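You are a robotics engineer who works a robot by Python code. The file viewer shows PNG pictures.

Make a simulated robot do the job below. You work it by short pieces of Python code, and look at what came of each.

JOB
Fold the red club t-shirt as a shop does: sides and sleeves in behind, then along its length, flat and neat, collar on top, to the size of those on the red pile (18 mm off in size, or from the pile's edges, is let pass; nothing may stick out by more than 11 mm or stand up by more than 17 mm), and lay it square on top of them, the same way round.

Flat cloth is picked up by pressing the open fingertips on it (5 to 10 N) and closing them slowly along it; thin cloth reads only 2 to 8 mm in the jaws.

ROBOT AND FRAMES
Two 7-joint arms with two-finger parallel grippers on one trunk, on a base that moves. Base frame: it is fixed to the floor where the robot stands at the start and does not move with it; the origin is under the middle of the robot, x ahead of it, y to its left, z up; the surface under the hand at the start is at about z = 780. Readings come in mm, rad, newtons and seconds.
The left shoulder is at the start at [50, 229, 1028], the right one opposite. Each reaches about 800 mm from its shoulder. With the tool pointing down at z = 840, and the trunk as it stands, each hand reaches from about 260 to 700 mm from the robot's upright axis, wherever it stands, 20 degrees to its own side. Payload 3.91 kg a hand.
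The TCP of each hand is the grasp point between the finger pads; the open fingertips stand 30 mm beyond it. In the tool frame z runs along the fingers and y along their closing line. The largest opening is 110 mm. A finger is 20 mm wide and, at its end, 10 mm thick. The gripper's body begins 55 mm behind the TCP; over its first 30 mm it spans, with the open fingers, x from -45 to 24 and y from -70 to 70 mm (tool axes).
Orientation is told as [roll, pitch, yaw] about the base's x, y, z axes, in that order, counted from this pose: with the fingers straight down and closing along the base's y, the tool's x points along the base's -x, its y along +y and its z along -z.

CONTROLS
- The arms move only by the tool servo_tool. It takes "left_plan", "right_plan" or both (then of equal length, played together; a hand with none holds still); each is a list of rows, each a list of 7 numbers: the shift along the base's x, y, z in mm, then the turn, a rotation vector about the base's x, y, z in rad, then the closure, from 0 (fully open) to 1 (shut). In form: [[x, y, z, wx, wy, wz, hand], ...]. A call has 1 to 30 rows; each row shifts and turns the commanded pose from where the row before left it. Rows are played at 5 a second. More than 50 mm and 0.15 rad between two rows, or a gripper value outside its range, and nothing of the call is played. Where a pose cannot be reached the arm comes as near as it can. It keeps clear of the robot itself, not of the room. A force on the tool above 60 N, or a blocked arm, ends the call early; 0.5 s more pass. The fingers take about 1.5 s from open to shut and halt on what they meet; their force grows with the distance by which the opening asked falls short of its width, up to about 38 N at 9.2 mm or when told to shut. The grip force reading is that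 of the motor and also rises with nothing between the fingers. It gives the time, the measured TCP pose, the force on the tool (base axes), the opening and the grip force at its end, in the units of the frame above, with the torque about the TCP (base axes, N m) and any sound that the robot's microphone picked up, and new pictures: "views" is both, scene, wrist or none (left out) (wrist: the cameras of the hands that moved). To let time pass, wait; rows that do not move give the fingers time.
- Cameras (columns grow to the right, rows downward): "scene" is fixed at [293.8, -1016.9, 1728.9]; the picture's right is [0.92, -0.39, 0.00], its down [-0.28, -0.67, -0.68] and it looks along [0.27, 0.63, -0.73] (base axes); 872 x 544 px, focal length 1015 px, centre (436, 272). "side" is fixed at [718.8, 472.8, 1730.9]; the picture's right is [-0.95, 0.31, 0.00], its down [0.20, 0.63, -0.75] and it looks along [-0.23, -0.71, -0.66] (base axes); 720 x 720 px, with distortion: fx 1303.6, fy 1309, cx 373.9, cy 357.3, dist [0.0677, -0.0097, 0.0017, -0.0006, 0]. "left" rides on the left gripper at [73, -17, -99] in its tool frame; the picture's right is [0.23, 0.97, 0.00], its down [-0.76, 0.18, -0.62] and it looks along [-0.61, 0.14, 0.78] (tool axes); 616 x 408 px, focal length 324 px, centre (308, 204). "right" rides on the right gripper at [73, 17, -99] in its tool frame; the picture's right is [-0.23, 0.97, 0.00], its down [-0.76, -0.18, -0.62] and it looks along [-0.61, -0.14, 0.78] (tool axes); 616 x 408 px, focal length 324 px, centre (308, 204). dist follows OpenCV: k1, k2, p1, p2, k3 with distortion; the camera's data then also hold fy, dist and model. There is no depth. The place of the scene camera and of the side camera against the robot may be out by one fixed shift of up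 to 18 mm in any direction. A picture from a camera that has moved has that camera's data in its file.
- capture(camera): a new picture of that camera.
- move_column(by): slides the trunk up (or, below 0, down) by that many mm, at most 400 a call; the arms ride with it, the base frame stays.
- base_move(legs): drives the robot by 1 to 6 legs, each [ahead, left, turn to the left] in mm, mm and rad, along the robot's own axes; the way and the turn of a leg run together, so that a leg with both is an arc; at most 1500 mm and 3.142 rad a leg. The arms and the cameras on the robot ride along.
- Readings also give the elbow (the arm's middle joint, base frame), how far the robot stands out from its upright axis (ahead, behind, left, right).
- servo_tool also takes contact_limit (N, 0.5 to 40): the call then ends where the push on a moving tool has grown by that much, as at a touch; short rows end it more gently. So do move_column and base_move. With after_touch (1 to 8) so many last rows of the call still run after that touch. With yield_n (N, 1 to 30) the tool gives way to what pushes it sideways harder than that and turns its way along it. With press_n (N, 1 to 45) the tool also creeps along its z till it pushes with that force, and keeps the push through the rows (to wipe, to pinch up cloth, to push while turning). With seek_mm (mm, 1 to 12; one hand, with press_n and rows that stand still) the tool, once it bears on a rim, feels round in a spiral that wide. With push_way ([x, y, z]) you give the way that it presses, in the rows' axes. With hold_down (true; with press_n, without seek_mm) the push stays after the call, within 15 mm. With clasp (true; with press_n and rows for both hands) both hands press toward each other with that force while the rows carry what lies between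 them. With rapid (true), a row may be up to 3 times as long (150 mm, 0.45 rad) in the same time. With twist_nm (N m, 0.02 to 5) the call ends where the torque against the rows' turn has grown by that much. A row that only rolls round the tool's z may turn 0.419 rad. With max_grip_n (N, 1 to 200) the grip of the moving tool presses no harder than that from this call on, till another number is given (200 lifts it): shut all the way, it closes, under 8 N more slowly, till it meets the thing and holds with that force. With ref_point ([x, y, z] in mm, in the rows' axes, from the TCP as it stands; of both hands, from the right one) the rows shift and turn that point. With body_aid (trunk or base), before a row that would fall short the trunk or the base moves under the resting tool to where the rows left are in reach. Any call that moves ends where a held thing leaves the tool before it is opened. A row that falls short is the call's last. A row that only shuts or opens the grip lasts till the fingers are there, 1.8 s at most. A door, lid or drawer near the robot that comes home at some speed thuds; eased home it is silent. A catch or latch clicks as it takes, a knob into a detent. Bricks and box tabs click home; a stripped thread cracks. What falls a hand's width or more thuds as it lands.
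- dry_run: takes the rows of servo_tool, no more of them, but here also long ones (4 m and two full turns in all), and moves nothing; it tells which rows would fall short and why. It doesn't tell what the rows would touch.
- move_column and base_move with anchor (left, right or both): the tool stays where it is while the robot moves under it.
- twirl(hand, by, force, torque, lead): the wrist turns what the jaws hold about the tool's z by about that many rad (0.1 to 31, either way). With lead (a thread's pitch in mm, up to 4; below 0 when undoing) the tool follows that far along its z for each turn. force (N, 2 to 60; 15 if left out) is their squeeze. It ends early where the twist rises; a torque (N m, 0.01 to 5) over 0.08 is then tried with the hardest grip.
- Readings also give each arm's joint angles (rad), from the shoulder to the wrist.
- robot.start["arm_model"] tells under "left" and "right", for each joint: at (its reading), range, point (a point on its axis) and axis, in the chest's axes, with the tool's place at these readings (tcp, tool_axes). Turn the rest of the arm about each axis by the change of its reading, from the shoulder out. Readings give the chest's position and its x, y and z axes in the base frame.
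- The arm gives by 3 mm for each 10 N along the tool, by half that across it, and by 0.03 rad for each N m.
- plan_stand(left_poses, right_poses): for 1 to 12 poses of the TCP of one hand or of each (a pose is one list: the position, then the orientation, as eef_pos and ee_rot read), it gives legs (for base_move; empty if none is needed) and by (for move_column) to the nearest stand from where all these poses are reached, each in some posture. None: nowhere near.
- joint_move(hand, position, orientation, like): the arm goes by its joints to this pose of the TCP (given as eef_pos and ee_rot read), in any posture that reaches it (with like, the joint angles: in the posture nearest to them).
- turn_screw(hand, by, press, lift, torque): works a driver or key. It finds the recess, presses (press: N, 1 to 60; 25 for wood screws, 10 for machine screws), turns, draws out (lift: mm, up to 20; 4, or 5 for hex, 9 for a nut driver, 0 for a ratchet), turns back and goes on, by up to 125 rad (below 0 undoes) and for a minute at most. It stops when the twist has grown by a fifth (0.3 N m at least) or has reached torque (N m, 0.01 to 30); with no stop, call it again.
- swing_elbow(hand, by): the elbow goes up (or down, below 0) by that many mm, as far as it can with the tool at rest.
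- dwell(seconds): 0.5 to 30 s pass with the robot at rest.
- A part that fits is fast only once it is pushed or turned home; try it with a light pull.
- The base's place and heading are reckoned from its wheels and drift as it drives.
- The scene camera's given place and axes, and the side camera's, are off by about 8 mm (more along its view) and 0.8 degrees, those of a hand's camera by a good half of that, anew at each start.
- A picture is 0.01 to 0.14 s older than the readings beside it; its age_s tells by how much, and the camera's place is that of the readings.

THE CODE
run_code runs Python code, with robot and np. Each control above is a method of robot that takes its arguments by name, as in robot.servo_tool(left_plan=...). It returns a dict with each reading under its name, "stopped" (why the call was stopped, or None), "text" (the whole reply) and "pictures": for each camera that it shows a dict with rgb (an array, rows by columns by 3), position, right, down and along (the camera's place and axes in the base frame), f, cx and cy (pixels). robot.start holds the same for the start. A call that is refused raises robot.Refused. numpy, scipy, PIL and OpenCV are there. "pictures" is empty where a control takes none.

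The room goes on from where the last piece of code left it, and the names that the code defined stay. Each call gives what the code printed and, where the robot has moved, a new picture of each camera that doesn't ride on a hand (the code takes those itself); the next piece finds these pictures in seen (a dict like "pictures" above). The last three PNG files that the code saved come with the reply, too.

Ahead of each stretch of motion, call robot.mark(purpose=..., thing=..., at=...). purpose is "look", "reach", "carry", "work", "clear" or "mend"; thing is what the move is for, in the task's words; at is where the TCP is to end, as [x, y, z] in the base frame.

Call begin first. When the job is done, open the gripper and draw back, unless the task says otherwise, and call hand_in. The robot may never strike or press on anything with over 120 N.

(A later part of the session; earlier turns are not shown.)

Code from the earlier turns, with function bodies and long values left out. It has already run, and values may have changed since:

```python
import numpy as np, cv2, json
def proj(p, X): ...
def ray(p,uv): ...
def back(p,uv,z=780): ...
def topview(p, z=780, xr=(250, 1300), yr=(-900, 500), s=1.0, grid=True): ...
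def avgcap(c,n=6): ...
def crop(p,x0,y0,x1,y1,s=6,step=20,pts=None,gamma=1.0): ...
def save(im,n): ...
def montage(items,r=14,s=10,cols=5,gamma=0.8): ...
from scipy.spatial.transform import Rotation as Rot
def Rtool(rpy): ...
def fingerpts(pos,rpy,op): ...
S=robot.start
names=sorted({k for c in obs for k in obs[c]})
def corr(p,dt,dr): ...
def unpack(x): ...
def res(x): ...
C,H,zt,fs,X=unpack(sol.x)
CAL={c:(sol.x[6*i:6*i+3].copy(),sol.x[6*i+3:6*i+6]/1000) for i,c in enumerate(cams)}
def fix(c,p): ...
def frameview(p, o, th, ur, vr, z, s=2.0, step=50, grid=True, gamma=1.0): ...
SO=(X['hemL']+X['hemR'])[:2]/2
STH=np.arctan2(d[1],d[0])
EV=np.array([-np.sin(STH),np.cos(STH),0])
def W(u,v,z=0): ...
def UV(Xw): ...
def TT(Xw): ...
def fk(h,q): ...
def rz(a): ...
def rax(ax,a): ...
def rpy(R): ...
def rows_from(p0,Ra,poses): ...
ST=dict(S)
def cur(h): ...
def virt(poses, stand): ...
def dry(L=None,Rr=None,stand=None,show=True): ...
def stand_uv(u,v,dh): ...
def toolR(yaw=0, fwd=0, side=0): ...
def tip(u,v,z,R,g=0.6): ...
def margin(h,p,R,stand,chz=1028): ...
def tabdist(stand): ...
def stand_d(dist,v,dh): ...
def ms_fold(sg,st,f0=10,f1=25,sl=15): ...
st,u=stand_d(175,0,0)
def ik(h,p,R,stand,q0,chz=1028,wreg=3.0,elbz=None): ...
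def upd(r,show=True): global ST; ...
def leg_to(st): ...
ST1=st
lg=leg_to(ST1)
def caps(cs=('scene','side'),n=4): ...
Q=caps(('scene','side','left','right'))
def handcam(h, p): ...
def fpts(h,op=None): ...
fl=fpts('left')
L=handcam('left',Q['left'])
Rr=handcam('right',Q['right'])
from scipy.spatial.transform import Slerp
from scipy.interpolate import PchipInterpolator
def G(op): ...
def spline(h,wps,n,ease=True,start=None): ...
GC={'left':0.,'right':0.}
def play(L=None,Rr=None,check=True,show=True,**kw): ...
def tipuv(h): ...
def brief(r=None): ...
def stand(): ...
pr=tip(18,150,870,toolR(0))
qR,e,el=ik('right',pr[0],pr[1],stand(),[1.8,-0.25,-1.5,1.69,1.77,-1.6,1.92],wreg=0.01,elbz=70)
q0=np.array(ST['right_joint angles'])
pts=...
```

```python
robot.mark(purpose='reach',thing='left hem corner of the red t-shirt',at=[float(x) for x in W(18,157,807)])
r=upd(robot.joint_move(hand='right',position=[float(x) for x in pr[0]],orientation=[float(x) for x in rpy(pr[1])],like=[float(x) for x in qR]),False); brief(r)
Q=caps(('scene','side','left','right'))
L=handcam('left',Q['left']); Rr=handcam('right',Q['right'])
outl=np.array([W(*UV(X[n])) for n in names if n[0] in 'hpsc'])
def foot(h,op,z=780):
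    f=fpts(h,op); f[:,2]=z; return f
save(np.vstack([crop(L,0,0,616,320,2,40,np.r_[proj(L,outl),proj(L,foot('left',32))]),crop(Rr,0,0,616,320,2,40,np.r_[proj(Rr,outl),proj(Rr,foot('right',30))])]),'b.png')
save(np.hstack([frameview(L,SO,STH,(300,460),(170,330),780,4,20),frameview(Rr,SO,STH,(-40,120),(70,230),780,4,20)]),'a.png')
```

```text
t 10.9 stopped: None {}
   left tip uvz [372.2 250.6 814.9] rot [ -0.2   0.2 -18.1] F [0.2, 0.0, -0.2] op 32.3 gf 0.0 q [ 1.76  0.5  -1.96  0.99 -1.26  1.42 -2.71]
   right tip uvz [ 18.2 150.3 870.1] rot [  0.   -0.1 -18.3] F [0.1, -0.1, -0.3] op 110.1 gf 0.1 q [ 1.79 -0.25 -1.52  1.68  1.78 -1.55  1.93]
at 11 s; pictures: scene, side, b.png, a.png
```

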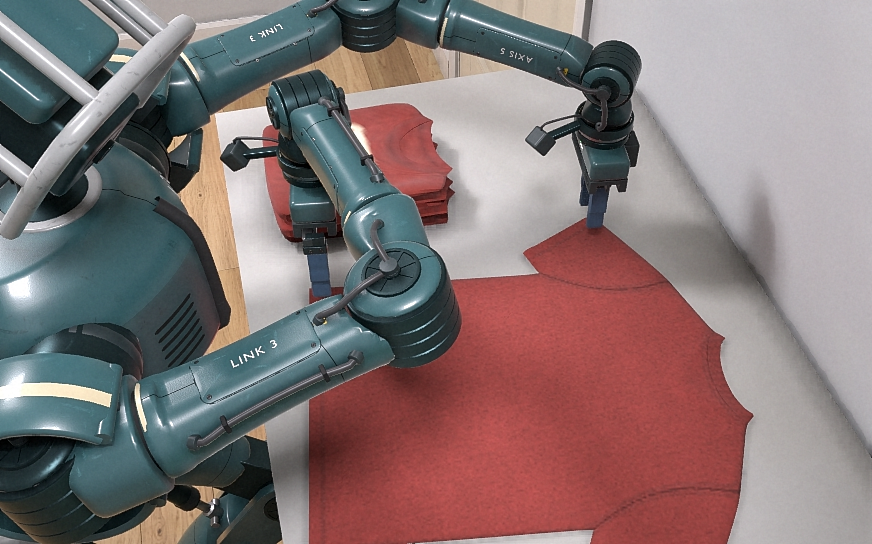

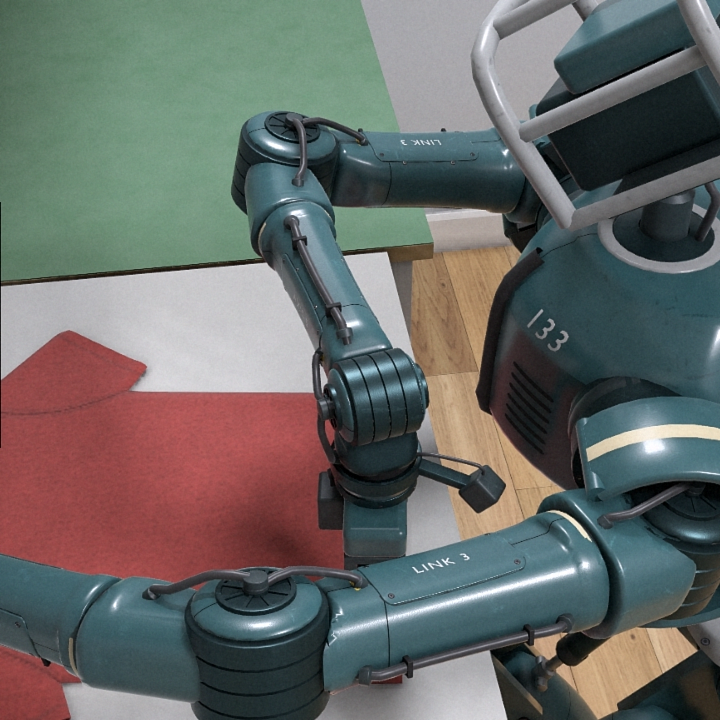

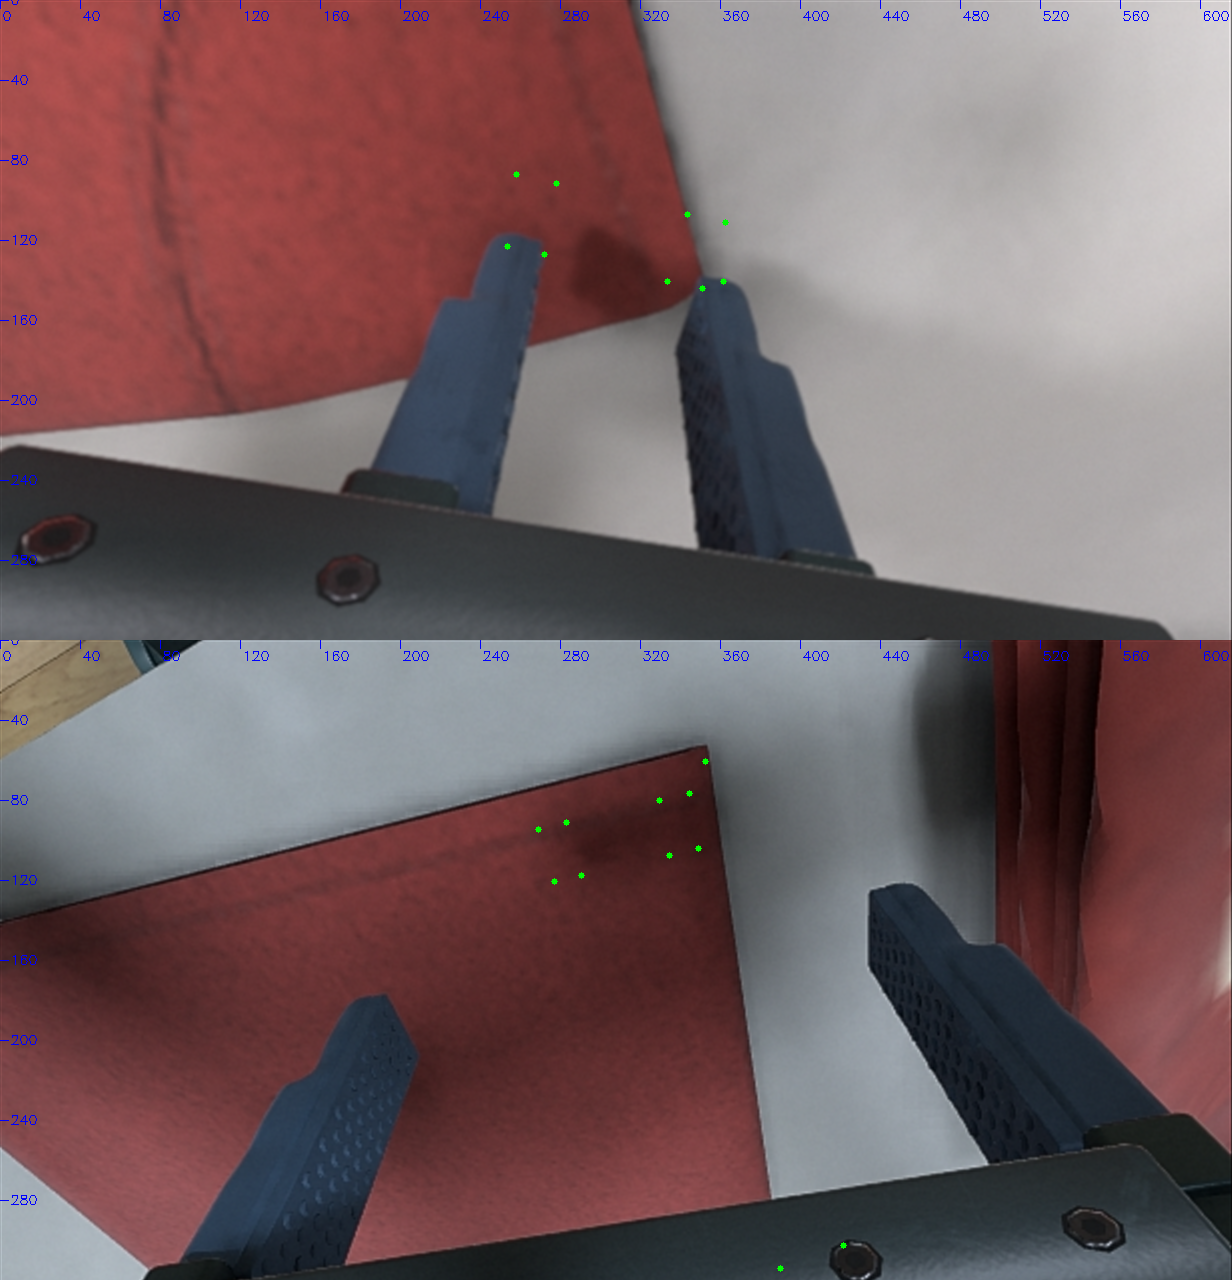

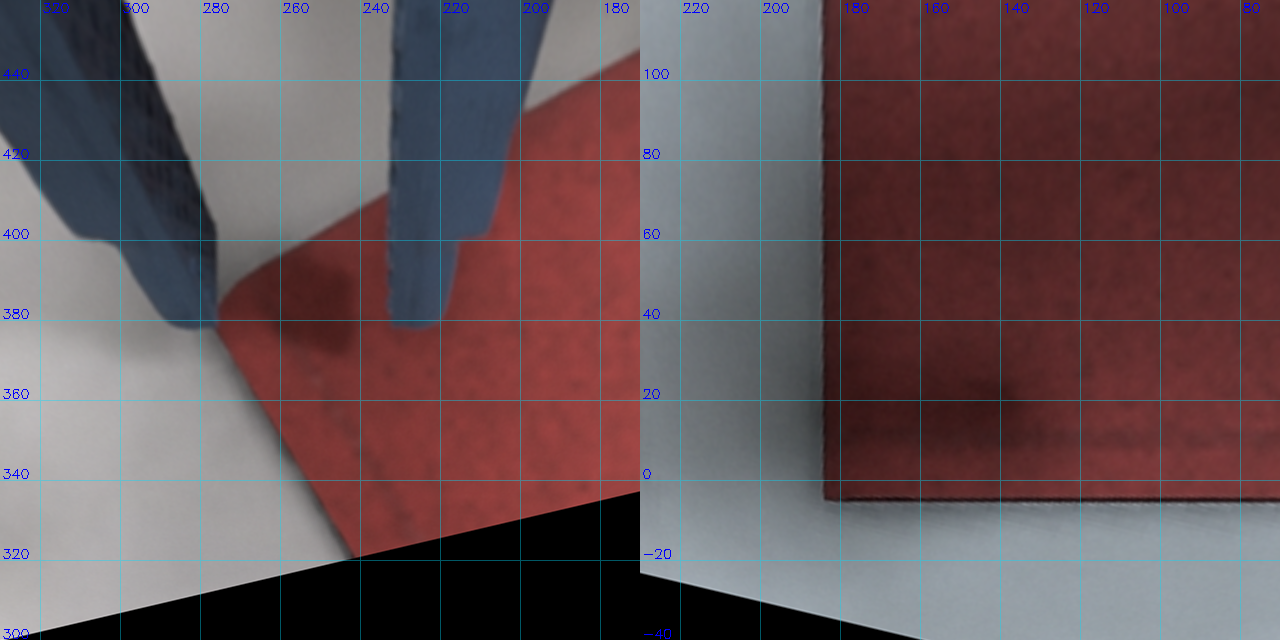

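```python
r=play(L=spline('left',[tip(373,244,789,toolR(0),G(32))],6),Rr=spline('right',[tip(13,157,815,toolR(0),G(40)),tip(12,157,787,toolR(0),G(31))],6))
def hold(h,n,g=None): p,R=cur(h); return [(p,R,GC[h] if g is None else g)]*n
r=play(L=hold('left',6),Rr=hold('right',6),press_n=7,check=False)
print(r['text'])
def hands(name='b.png',y1=320):
    global HL,HR
    HL=handcam('left',avgcap('left',3)); HR=handcam('right',avgcap('right',3))
    save(np.vstack([crop(HL,0,0,616,y1,2,40,gamma=0.8),crop(HR,0,0,616,y1,2,40,gamma=0.7)]),name)
hands()
```

```text
t 12.4 stopped: None {"left joints allow a turn about the tool's z of": [0.175, -5.76], "right joints allow a turn about the tool's z of": [1.047, -4.887]}
   left tip uvz [372.6 243.7 788.5] rot [  0.3  -0.4 -18.1] F [-0.1, 0.1, -0.3] op 32.3 gf 0.0 q [ 1.72  0.49 -1.97  1.   -1.28  1.37 -2.68]
   right tip uvz [ 12.2 156.3 786.6] rot [  0.    0.1 -18.2] F [0.1, -0.1, -0.2] op 30.7 gf 0.0 q [ 1.65 -0.29 -1.69  1.68  1.64 -1.42  1.96]
t 13.8 stopped: None {'left_mean force': [-1.11, 0.69, 4.82], 'right_mean force': [0.26, -0.78, 4.86], "left joints allow a turn about the tool's z of": [0.175, -5.76], "right joints allow a turn about the tool's z of": [1.047, -4.887]}
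   left tip uvz [372.7 244.  785.4] rot [  0.4  -0.5 -18. ] F [-1.7, 1.0, 7.6] op 32.3 gf 0.1 q [ 1.71  0.49 -1.97  1.   -1.29  1.36 -2.68]
   right tip uvz [ 12.1 156.7 782.9] rot [  0.1   0.  -18.2] F [0.4, -1.3, 7.7] op 30.7 gf 0.1 q [ 1.64 -0.29 -1.7   1.68  1.62 -1.42  1.96]
clock: 13.8
left_eef_pos: [871.6, -219.9, 815.4]
left_ee_rot: [0.007, -0.009, -0.314]
left_ft_force: [-1.7, 1.0, 7.6]
left_mean force: [-1.11, 0.69, 4.82]
left_moment: [0.07, 0.0, 0.01]
left_opening: 32.3
left_grip_force: 0.1
left_joint angles: [1.712, 0.492, -1.97, 0.997, -1.288, 1.361, -2.683]
left_elbow: [646.0, -29.0, 1060.1]
right_eef_pos: [502.1, -190.0, 812.9]
right_ee_rot: [0.002, 0.0, -0.318]
right_ft_force: [0.4, -1.3, 7.7]
right_mean force: [0.26, -0.78, 4.86]
right_moment: [0.01, 0.01, 0.0]
right_opening: 30.7
right_grip_force: 0.1
right_joint angles: [1.642, -0.29, -1.695, 1.682, 1.625, -1.417, 1.96]
right_elbow: [504.0, -487.9, 1046.9]
left joints allow a turn about the tool's z of: [0.175, -5.76]
right joints allow a turn about the tool's z of: [1.047, -4.887]
trunk travel left (down, up): [-248.0, 255.0]
robot x, y, heading: [218.9, -263.1, -0.324]
stands out: [650.0, 300.0, 430.0, 300.0]
chest position: [218.0, -265.0, 1028.2]
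chest axes: [[0.9487, -0.3162, 0.0012], [0.3162, 0.9487, 0.0006], [-0.0013, -0.0002, 1.0]]
at 14 s; pictures: scene, side, b.png
```

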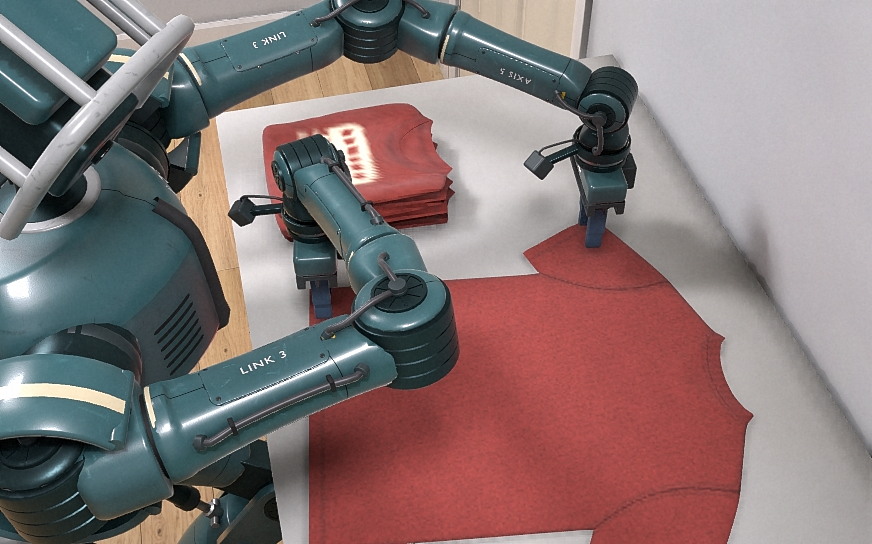

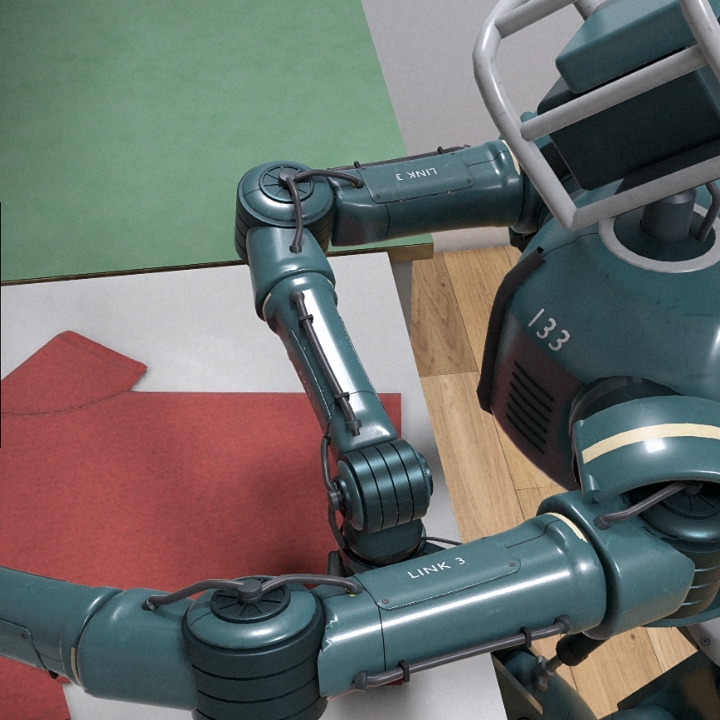

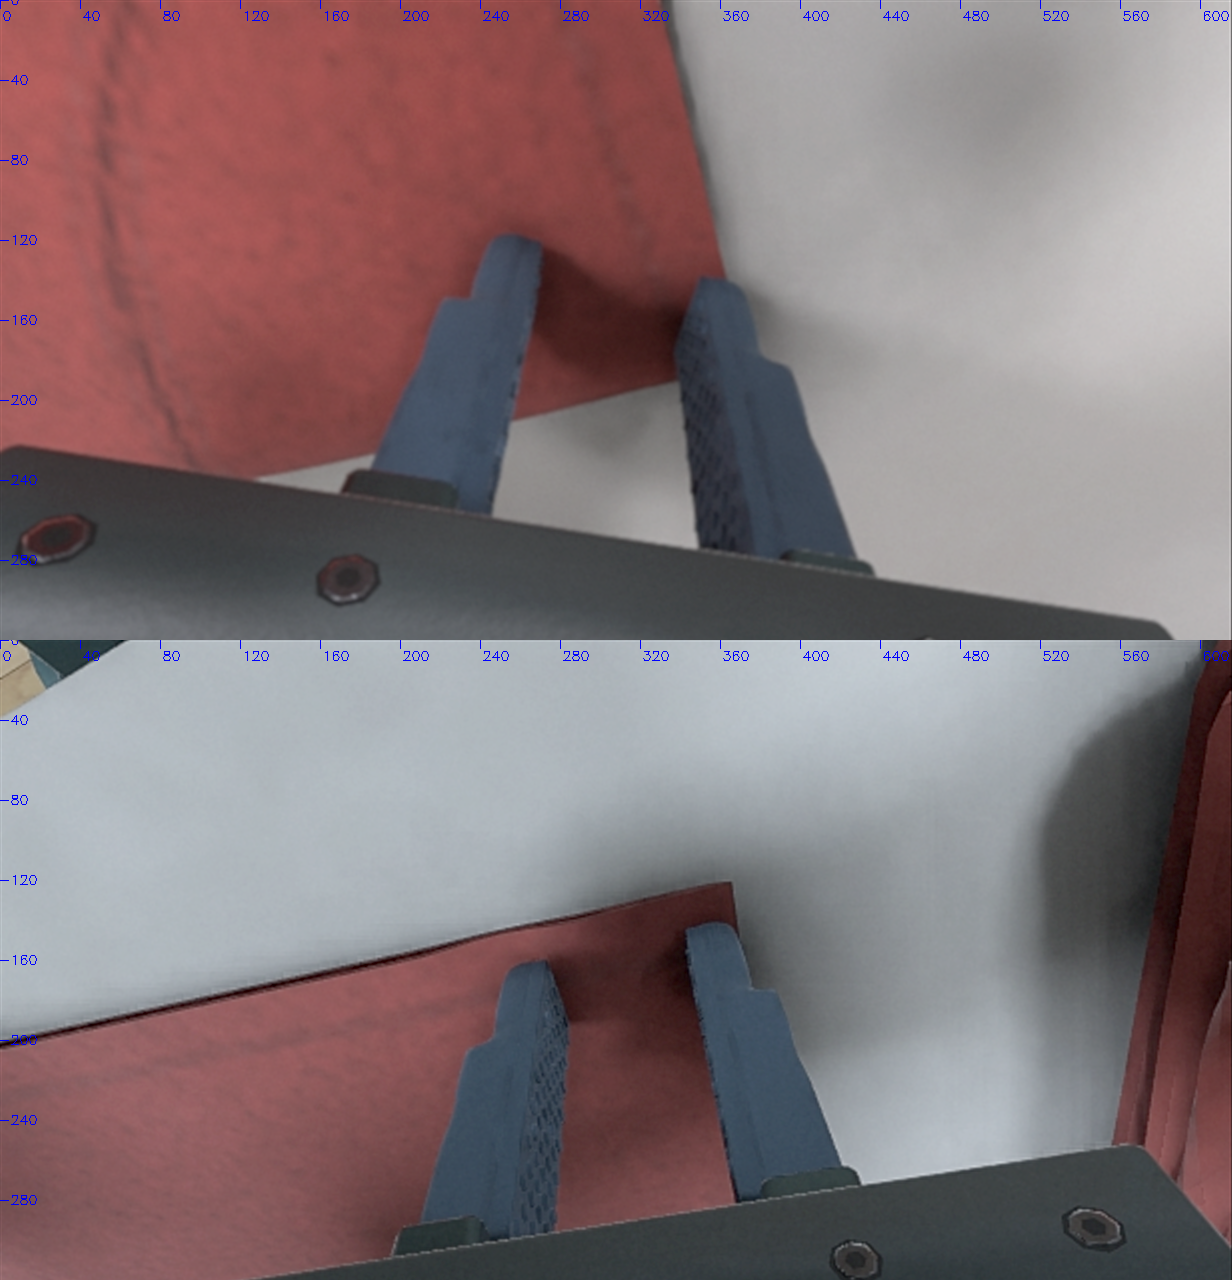

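```python
def closing(h,shift,n=8,extra=2):
    p,R=cur(h); g0=GC[h]
    return [(p+np.asarray(shift)*min(1,(i+1)/n*1.1),R,g0+(1-g0)*min(1,(i+1)/n)) for i in range(n+extra)]
robot.mark(purpose='work',thing='left side of the red t-shirt',at=[float(x) for x in W(373,230,815)])
r=play(L=closing('left',-14*EV),Rr=closing('right',-13.5*EV),press_n=7,check=False)
hands()
```

```text
t 20.8 stopped: None {'left_mean force': [1.19, 1.49, 7.07], 'right_mean force': [1.35, 0.78, 6.68], "left joints allow a turn about the tool's z of": [0.349, -5.76], "right joints allow a turn about the tool's z of": [1.047, -4.887]}
   left tip uvz [373.3 231.3 785.3] rot [  0.4  -0.3 -18.3] F [1.2, 1.6, 7.1] op 2.6 gf 11.1 q [ 1.71  0.47 -1.96  0.99 -1.29  1.37 -2.67]
   right tip uvz [ 11.8 144.  783. ] rot [  0.   -0.1 -18. ] F [1.3, 0.8, 6.6] op 4.2 gf 10.4 q [ 1.65 -0.25 -1.7   1.74  1.62 -1.42  1.97]
at 21 s; pictures: scene, side, b.png
```

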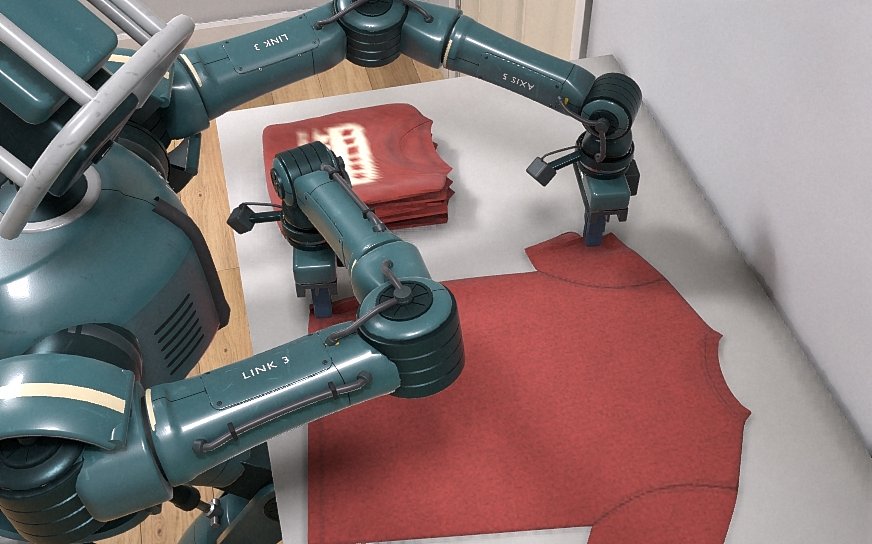

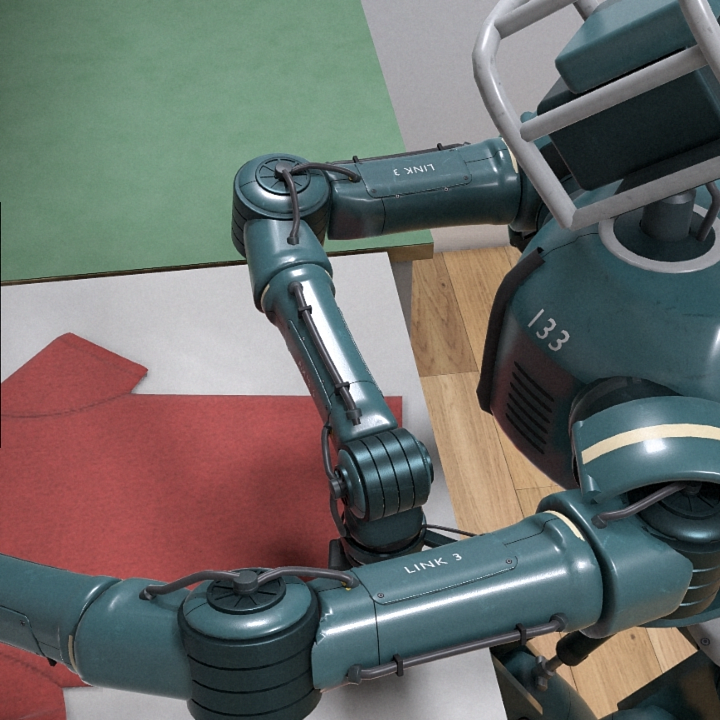

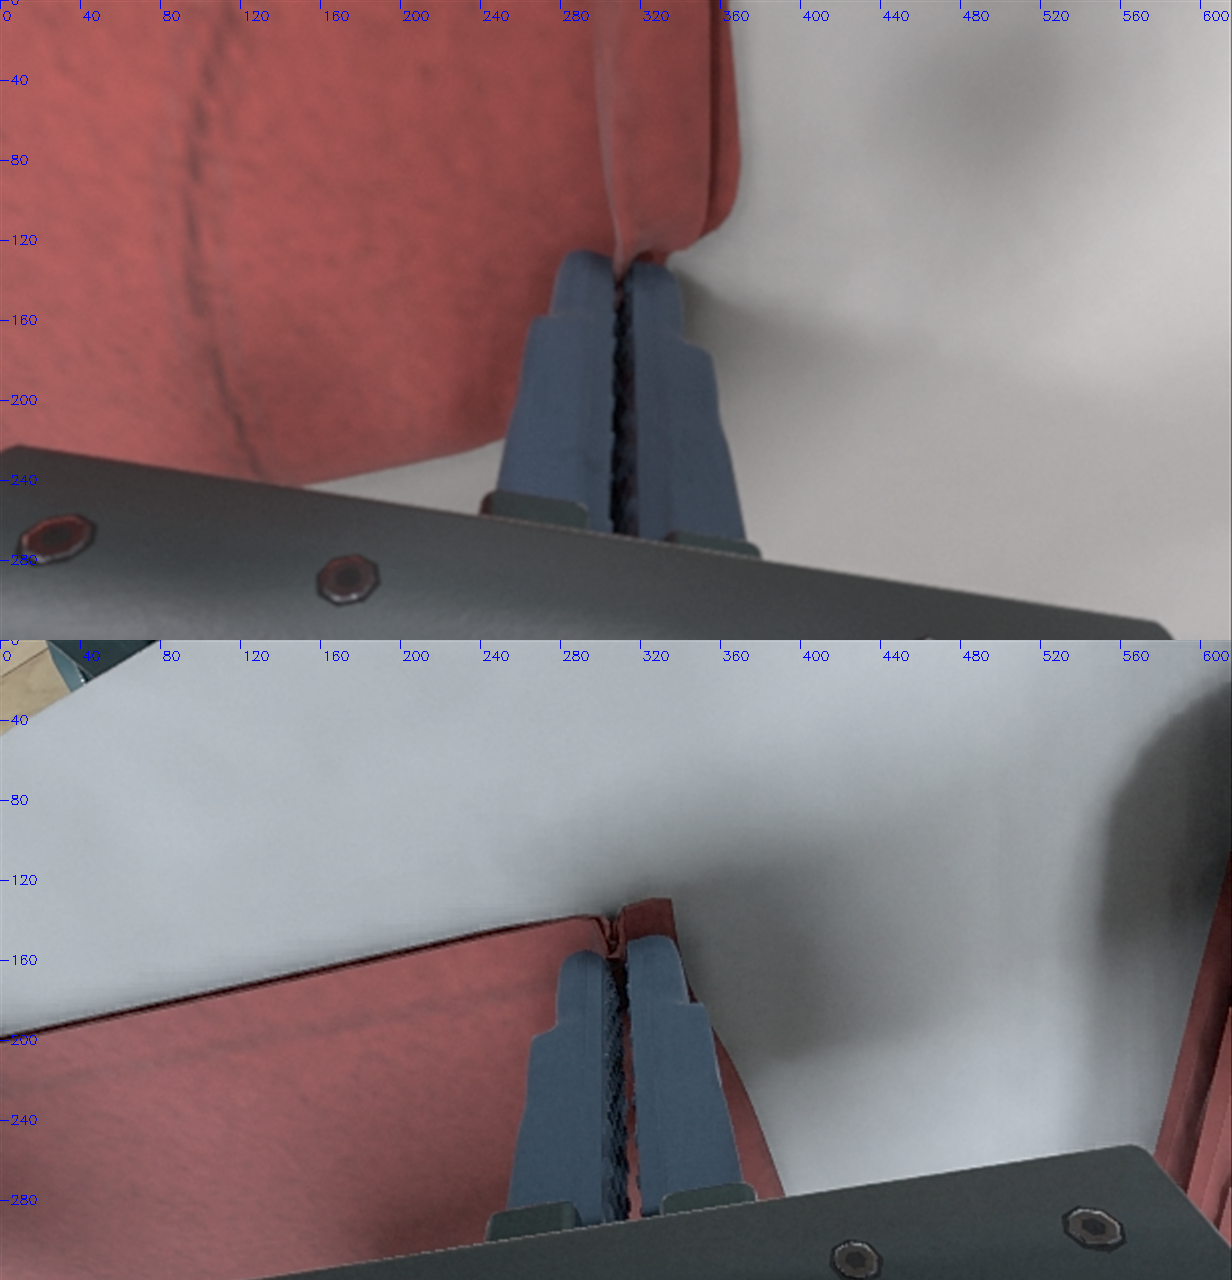

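```python
Q=caps()
save(montage([('colL',Q['scene'],(721.5,335)),('colR',Q['scene'],(750,412.7)),('pitR',Q['scene'],(591,525.5)),('hemR',Q['side'],(401.8,396)),('pitR',Q['side'],(130,393.7))]),'c.png')
for c,uv in(('scene',(721.5,335)),('scene',(750,412.7)),('scene',(591,525.5)),('side',(401.8,396)),('side',(130,393.7))): print(UV(back(Q[c],uv,780.3)))
def arc(u0,v0,z0,u1,v1,z1,hgt,Rf,ts,g=1.0):
    out=[]
    for t in ts:
        th=np.pi*t
        out.append(tip(u0+(u1-u0)*t,(v0+v1)/2+(v0-v1)/2*np.cos(th),z0+(z1-z0)*t+hgt*np.sin(th),Rf(t),g))
    return out
ts=np.arange(1,23)/22; ts=0.6*ts+0.4*(3*ts**2-2*ts**3)
AL=arc(373.3,231.3,785.3,373,-30,799,112,lambda t:toolR(0,25*t,15*t),ts)
AR=arc(11.8,144,783,12,68,793,32,lambda t:toolR(0,0,15*t),ts)
print(robot.dry_run(left_plan=rows_from(*cur('left'),AL),right_plan=rows_from(*cur('right'),AR))['text'])
robot.mark(purpose='work',thing='left side and sleeve of the red t-shirt',at=[float(x) for x in AL[-1][0]])
r=play(L=AL[:12],Rr=AR[:12])
hands()
```

```text
[499.87  61.63 780.3 ]
[500.12 -53.84 780.3 ]
[ 292.86 -179.25  780.3 ]
[  -1.25 -177.45  780.3 ]
[ 291.   -177.85  780.3 ]
every row is in reach
t 23.7 stopped: None {"left joints allow a turn about the tool's z of": [0.698, -5.411], "right joints allow a turn about the tool's z of": [0.873, -4.887]}
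   left tip uvz [372.4  77.6 899.1] rot [  8.4 -13.6 -20.4] F [0.1, 0.2, -0.7] op 2.2 gf 10.6 q [ 1.93  0.18 -1.94  1.11 -1.39  1.42 -2.28]
   right tip uvz [ 12.2  98.3 816.7] rot [  8.    0.1 -18.3] F [0.3, -0.1, -0.2] op 3.8 gf 8.7 q [ 1.67 -0.01 -1.62  2.02  1.58 -1.36  2.03]
at 24 s; pictures: scene, side, c.png, b.png
```

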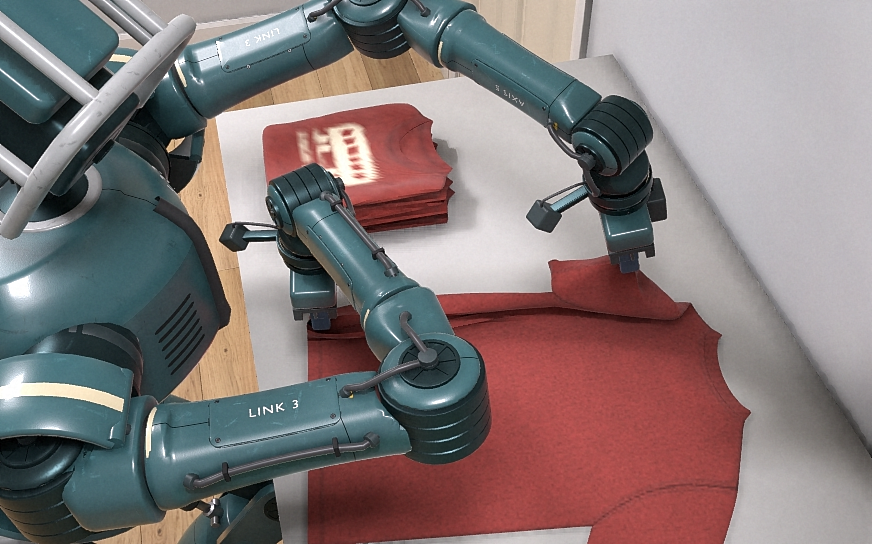

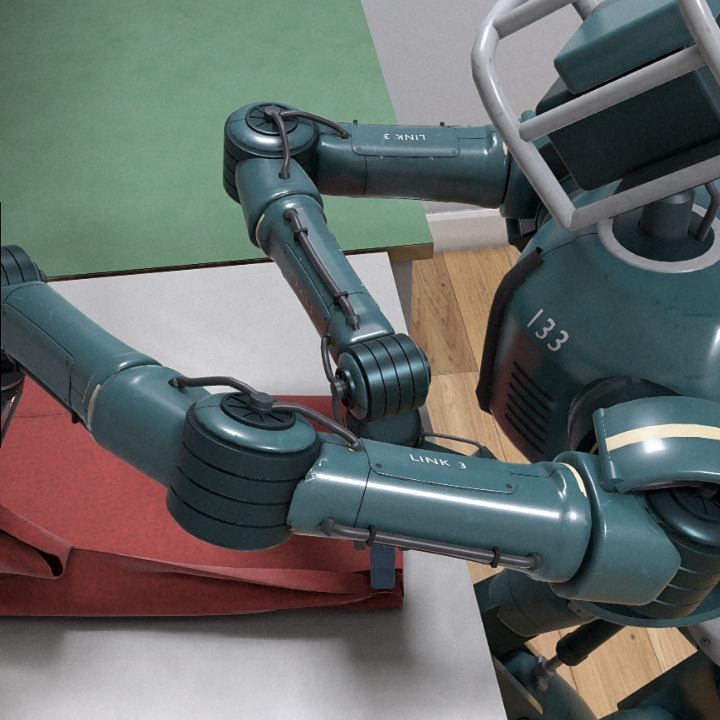

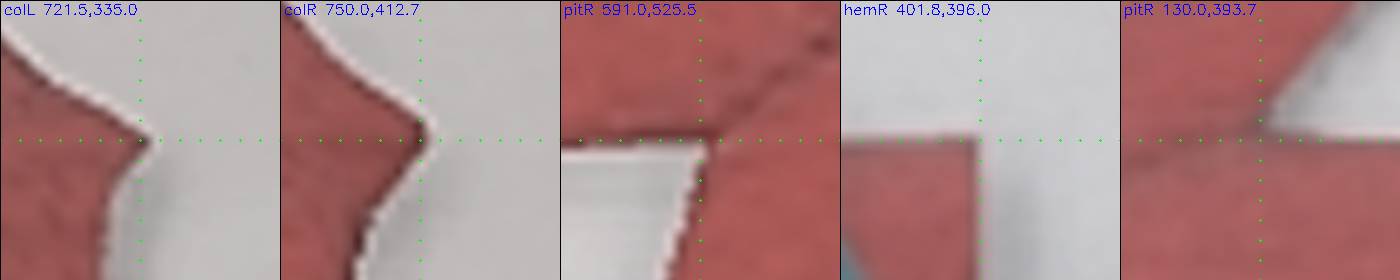

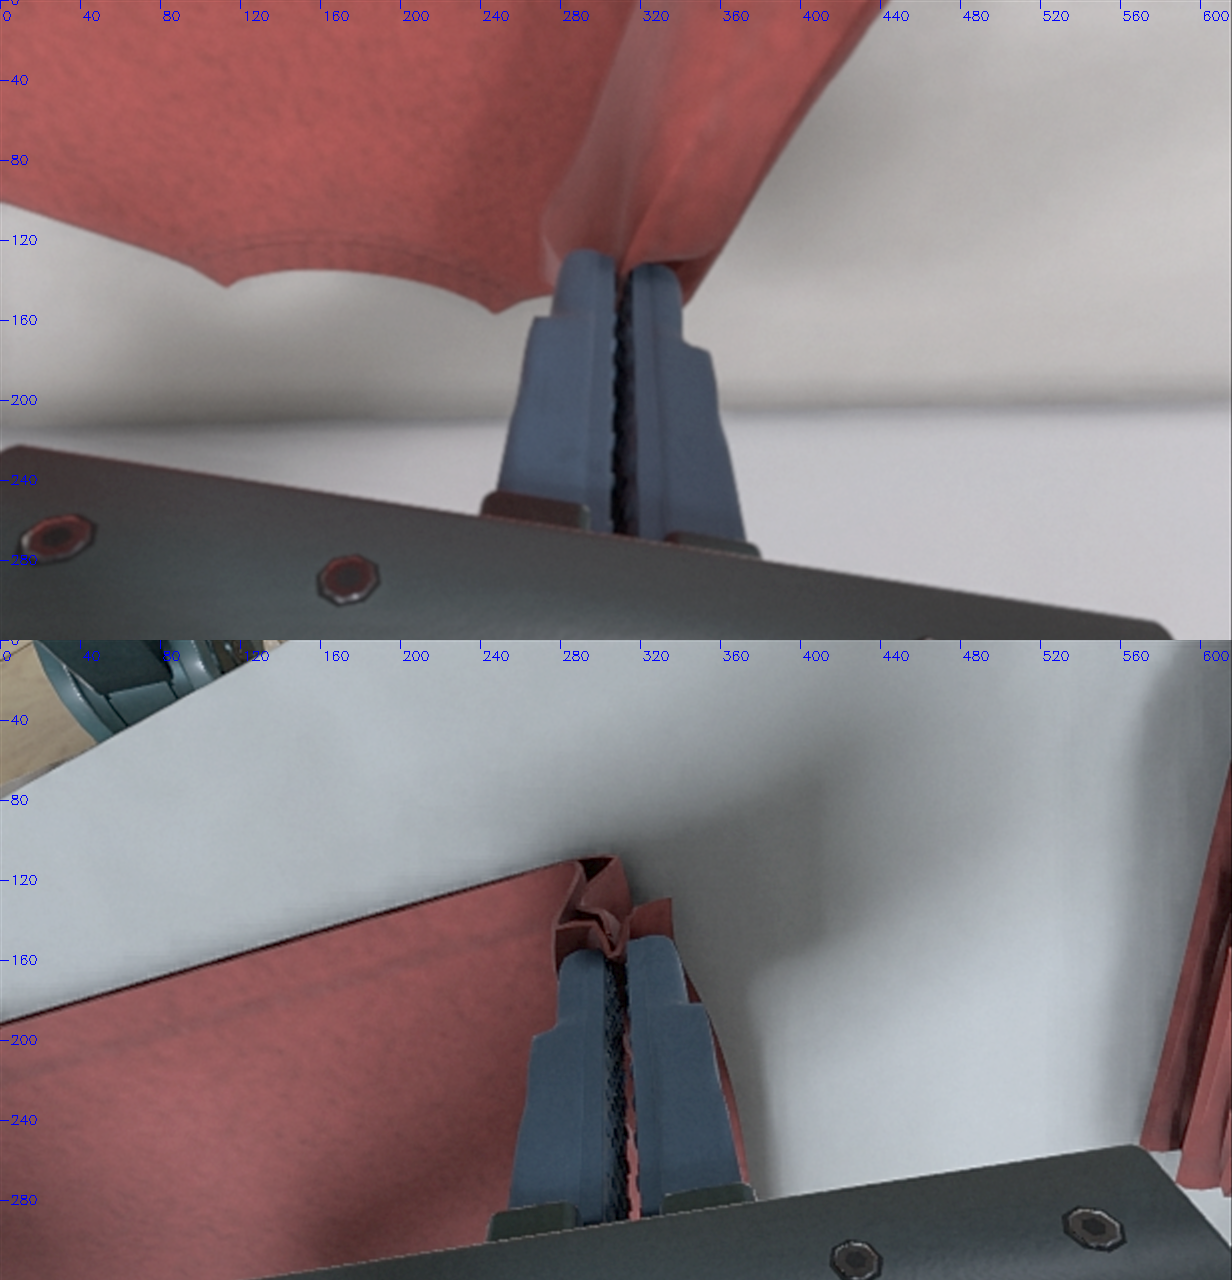

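```python
Q=caps()
save(crop(Q['side'],0,470,440,660,3.5,20,gamma=0.8),'a.png')
save(crop(Q['scene'],290,220,740,380,3.5,20,gamma=0.8),'c.png')
```

```text
at 24 s; pictures: a.png, c.png
```

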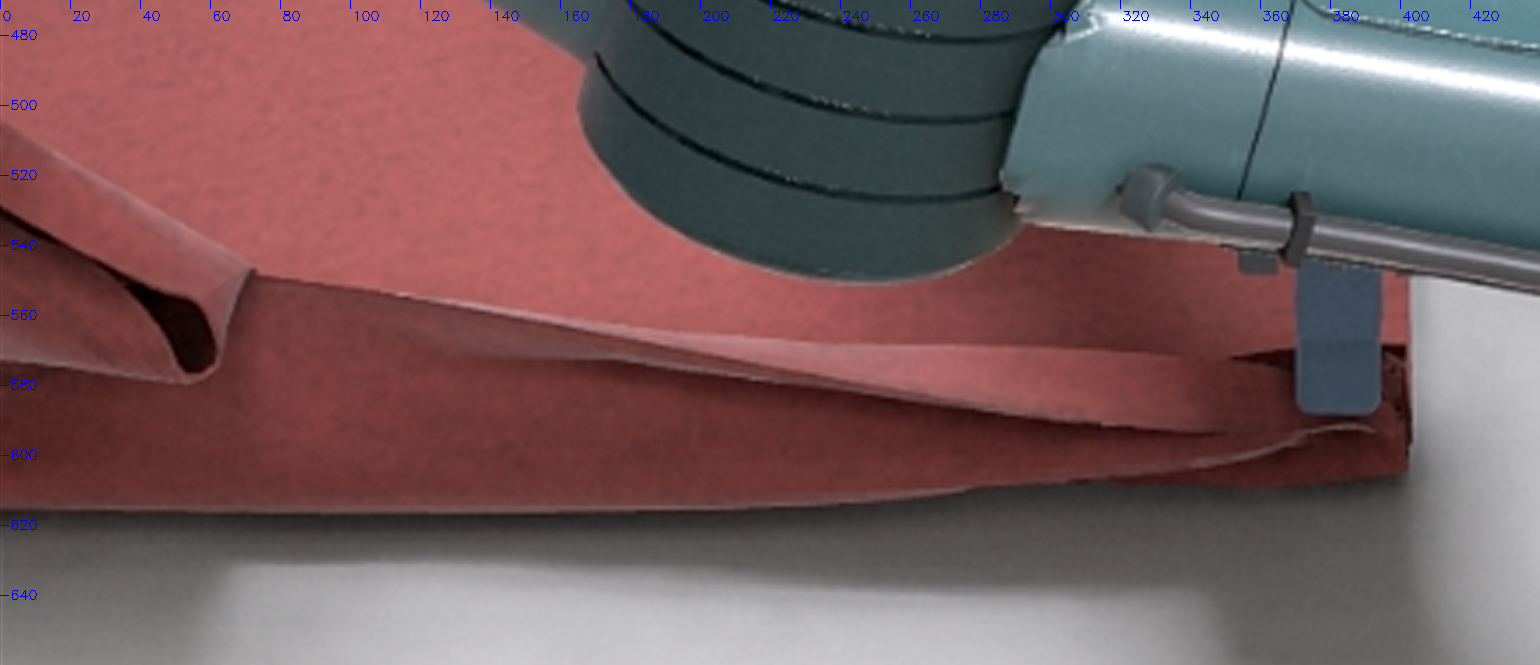

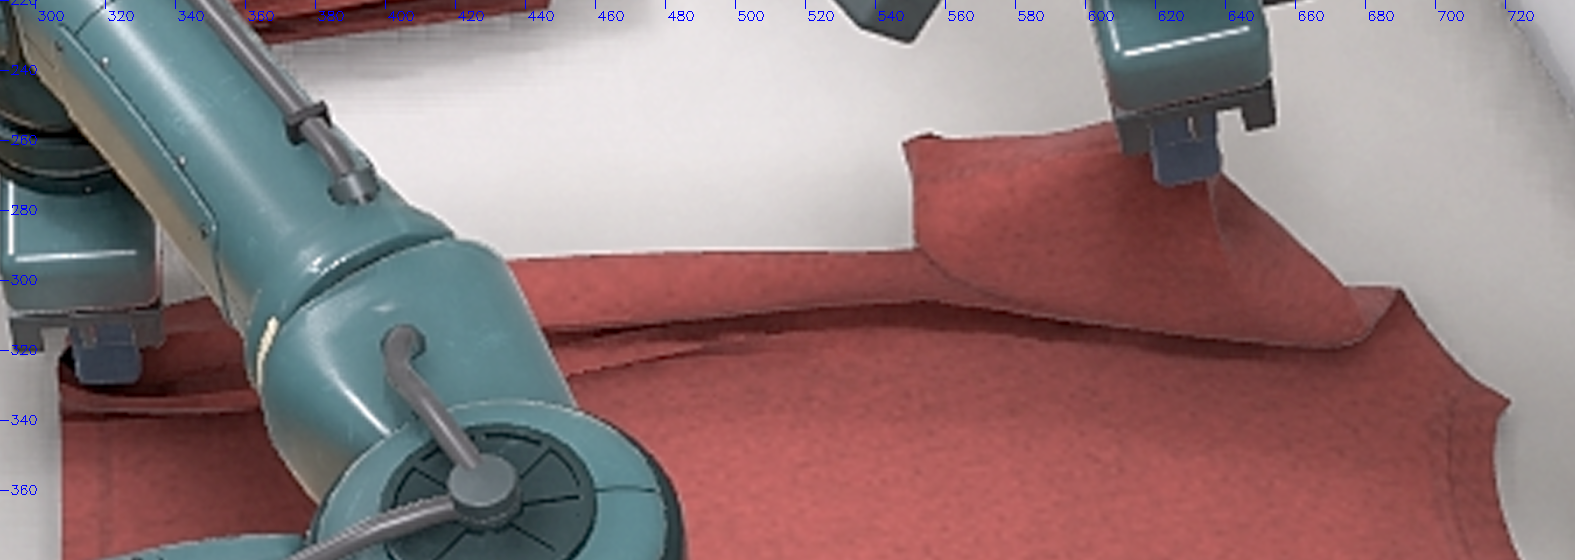

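```python
t2=ts[12:]; w=(t2-ts[11])/(1-ts[11])
t11=ts[11]
for sl,fw in((30,35),(25,32),(20,28)):
    AL2=arc(373.3,231.3,785.3,373,-30,800,112,lambda t:toolR(0,25*t11+(fw-25*t11)*(t-t11)/(1-t11),15*t11+(sl-15*t11)*(t-t11)/(1-t11)),t2)
    AR2=arc(11.8,144,783,12,68,795,32,lambda t:toolR(0,0,15*t11+(45-15*t11)*(t-t11)/(1-t11)),t2)
    ext=[tip(373,-70,803,toolR(0,fw+6,sl),.8)]; extR=[tip(12,25,803,toolR(0,0,45),.8)]
    tx=robot.dry_run(left_plan=rows_from(*cur('left'),AL2+ext),right_plan=rows_from(*cur('right'),AR2+extR))['text']
    print(sl,fw,tx,margin('left',*AL2[-1][:2],stand()),margin('left',*ext[-1][:2],stand()))
    if 'every' in tx: break
r=play(L=AL2,Rr=AR2)
hands()
Q=caps()
save(crop(Q['side'],0,400,440,660,3.5,20,gamma=0.8),'a.png')
save(crop(Q['scene'],290,260,760,460,3.3,20,gamma=0.8),'c.png')
```

```text
30 35 every row is in reach 32.43382817706757 2.711636379311571
t 26.8 stopped: None {"left joints allow a turn about the tool's z of": [1.047, -5.236], "right joints allow a turn about the tool's z of": [1.745, -6.283]}
   left tip uvz [373.  -30.7 799.8] rot [ 35.1 -30.  -37.6] F [-0.6, 0.4, -0.8] op 2.2 gf 10.4 q [ 1.7  -0.26 -2.09  0.99 -1.91  1.43 -1.96]
   right tip uvz [ 12.1  67.4 796.2] rot [ 45.2   0.2 -18.3] F [-0.1, -0.3, 1.8] op 3.5 gf 7.9 q [ 1.34  0.56 -1.7   2.41  0.97 -0.81  1.98]
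at 27 s; pictures: scene, side, b.png, a.png, c.png
```

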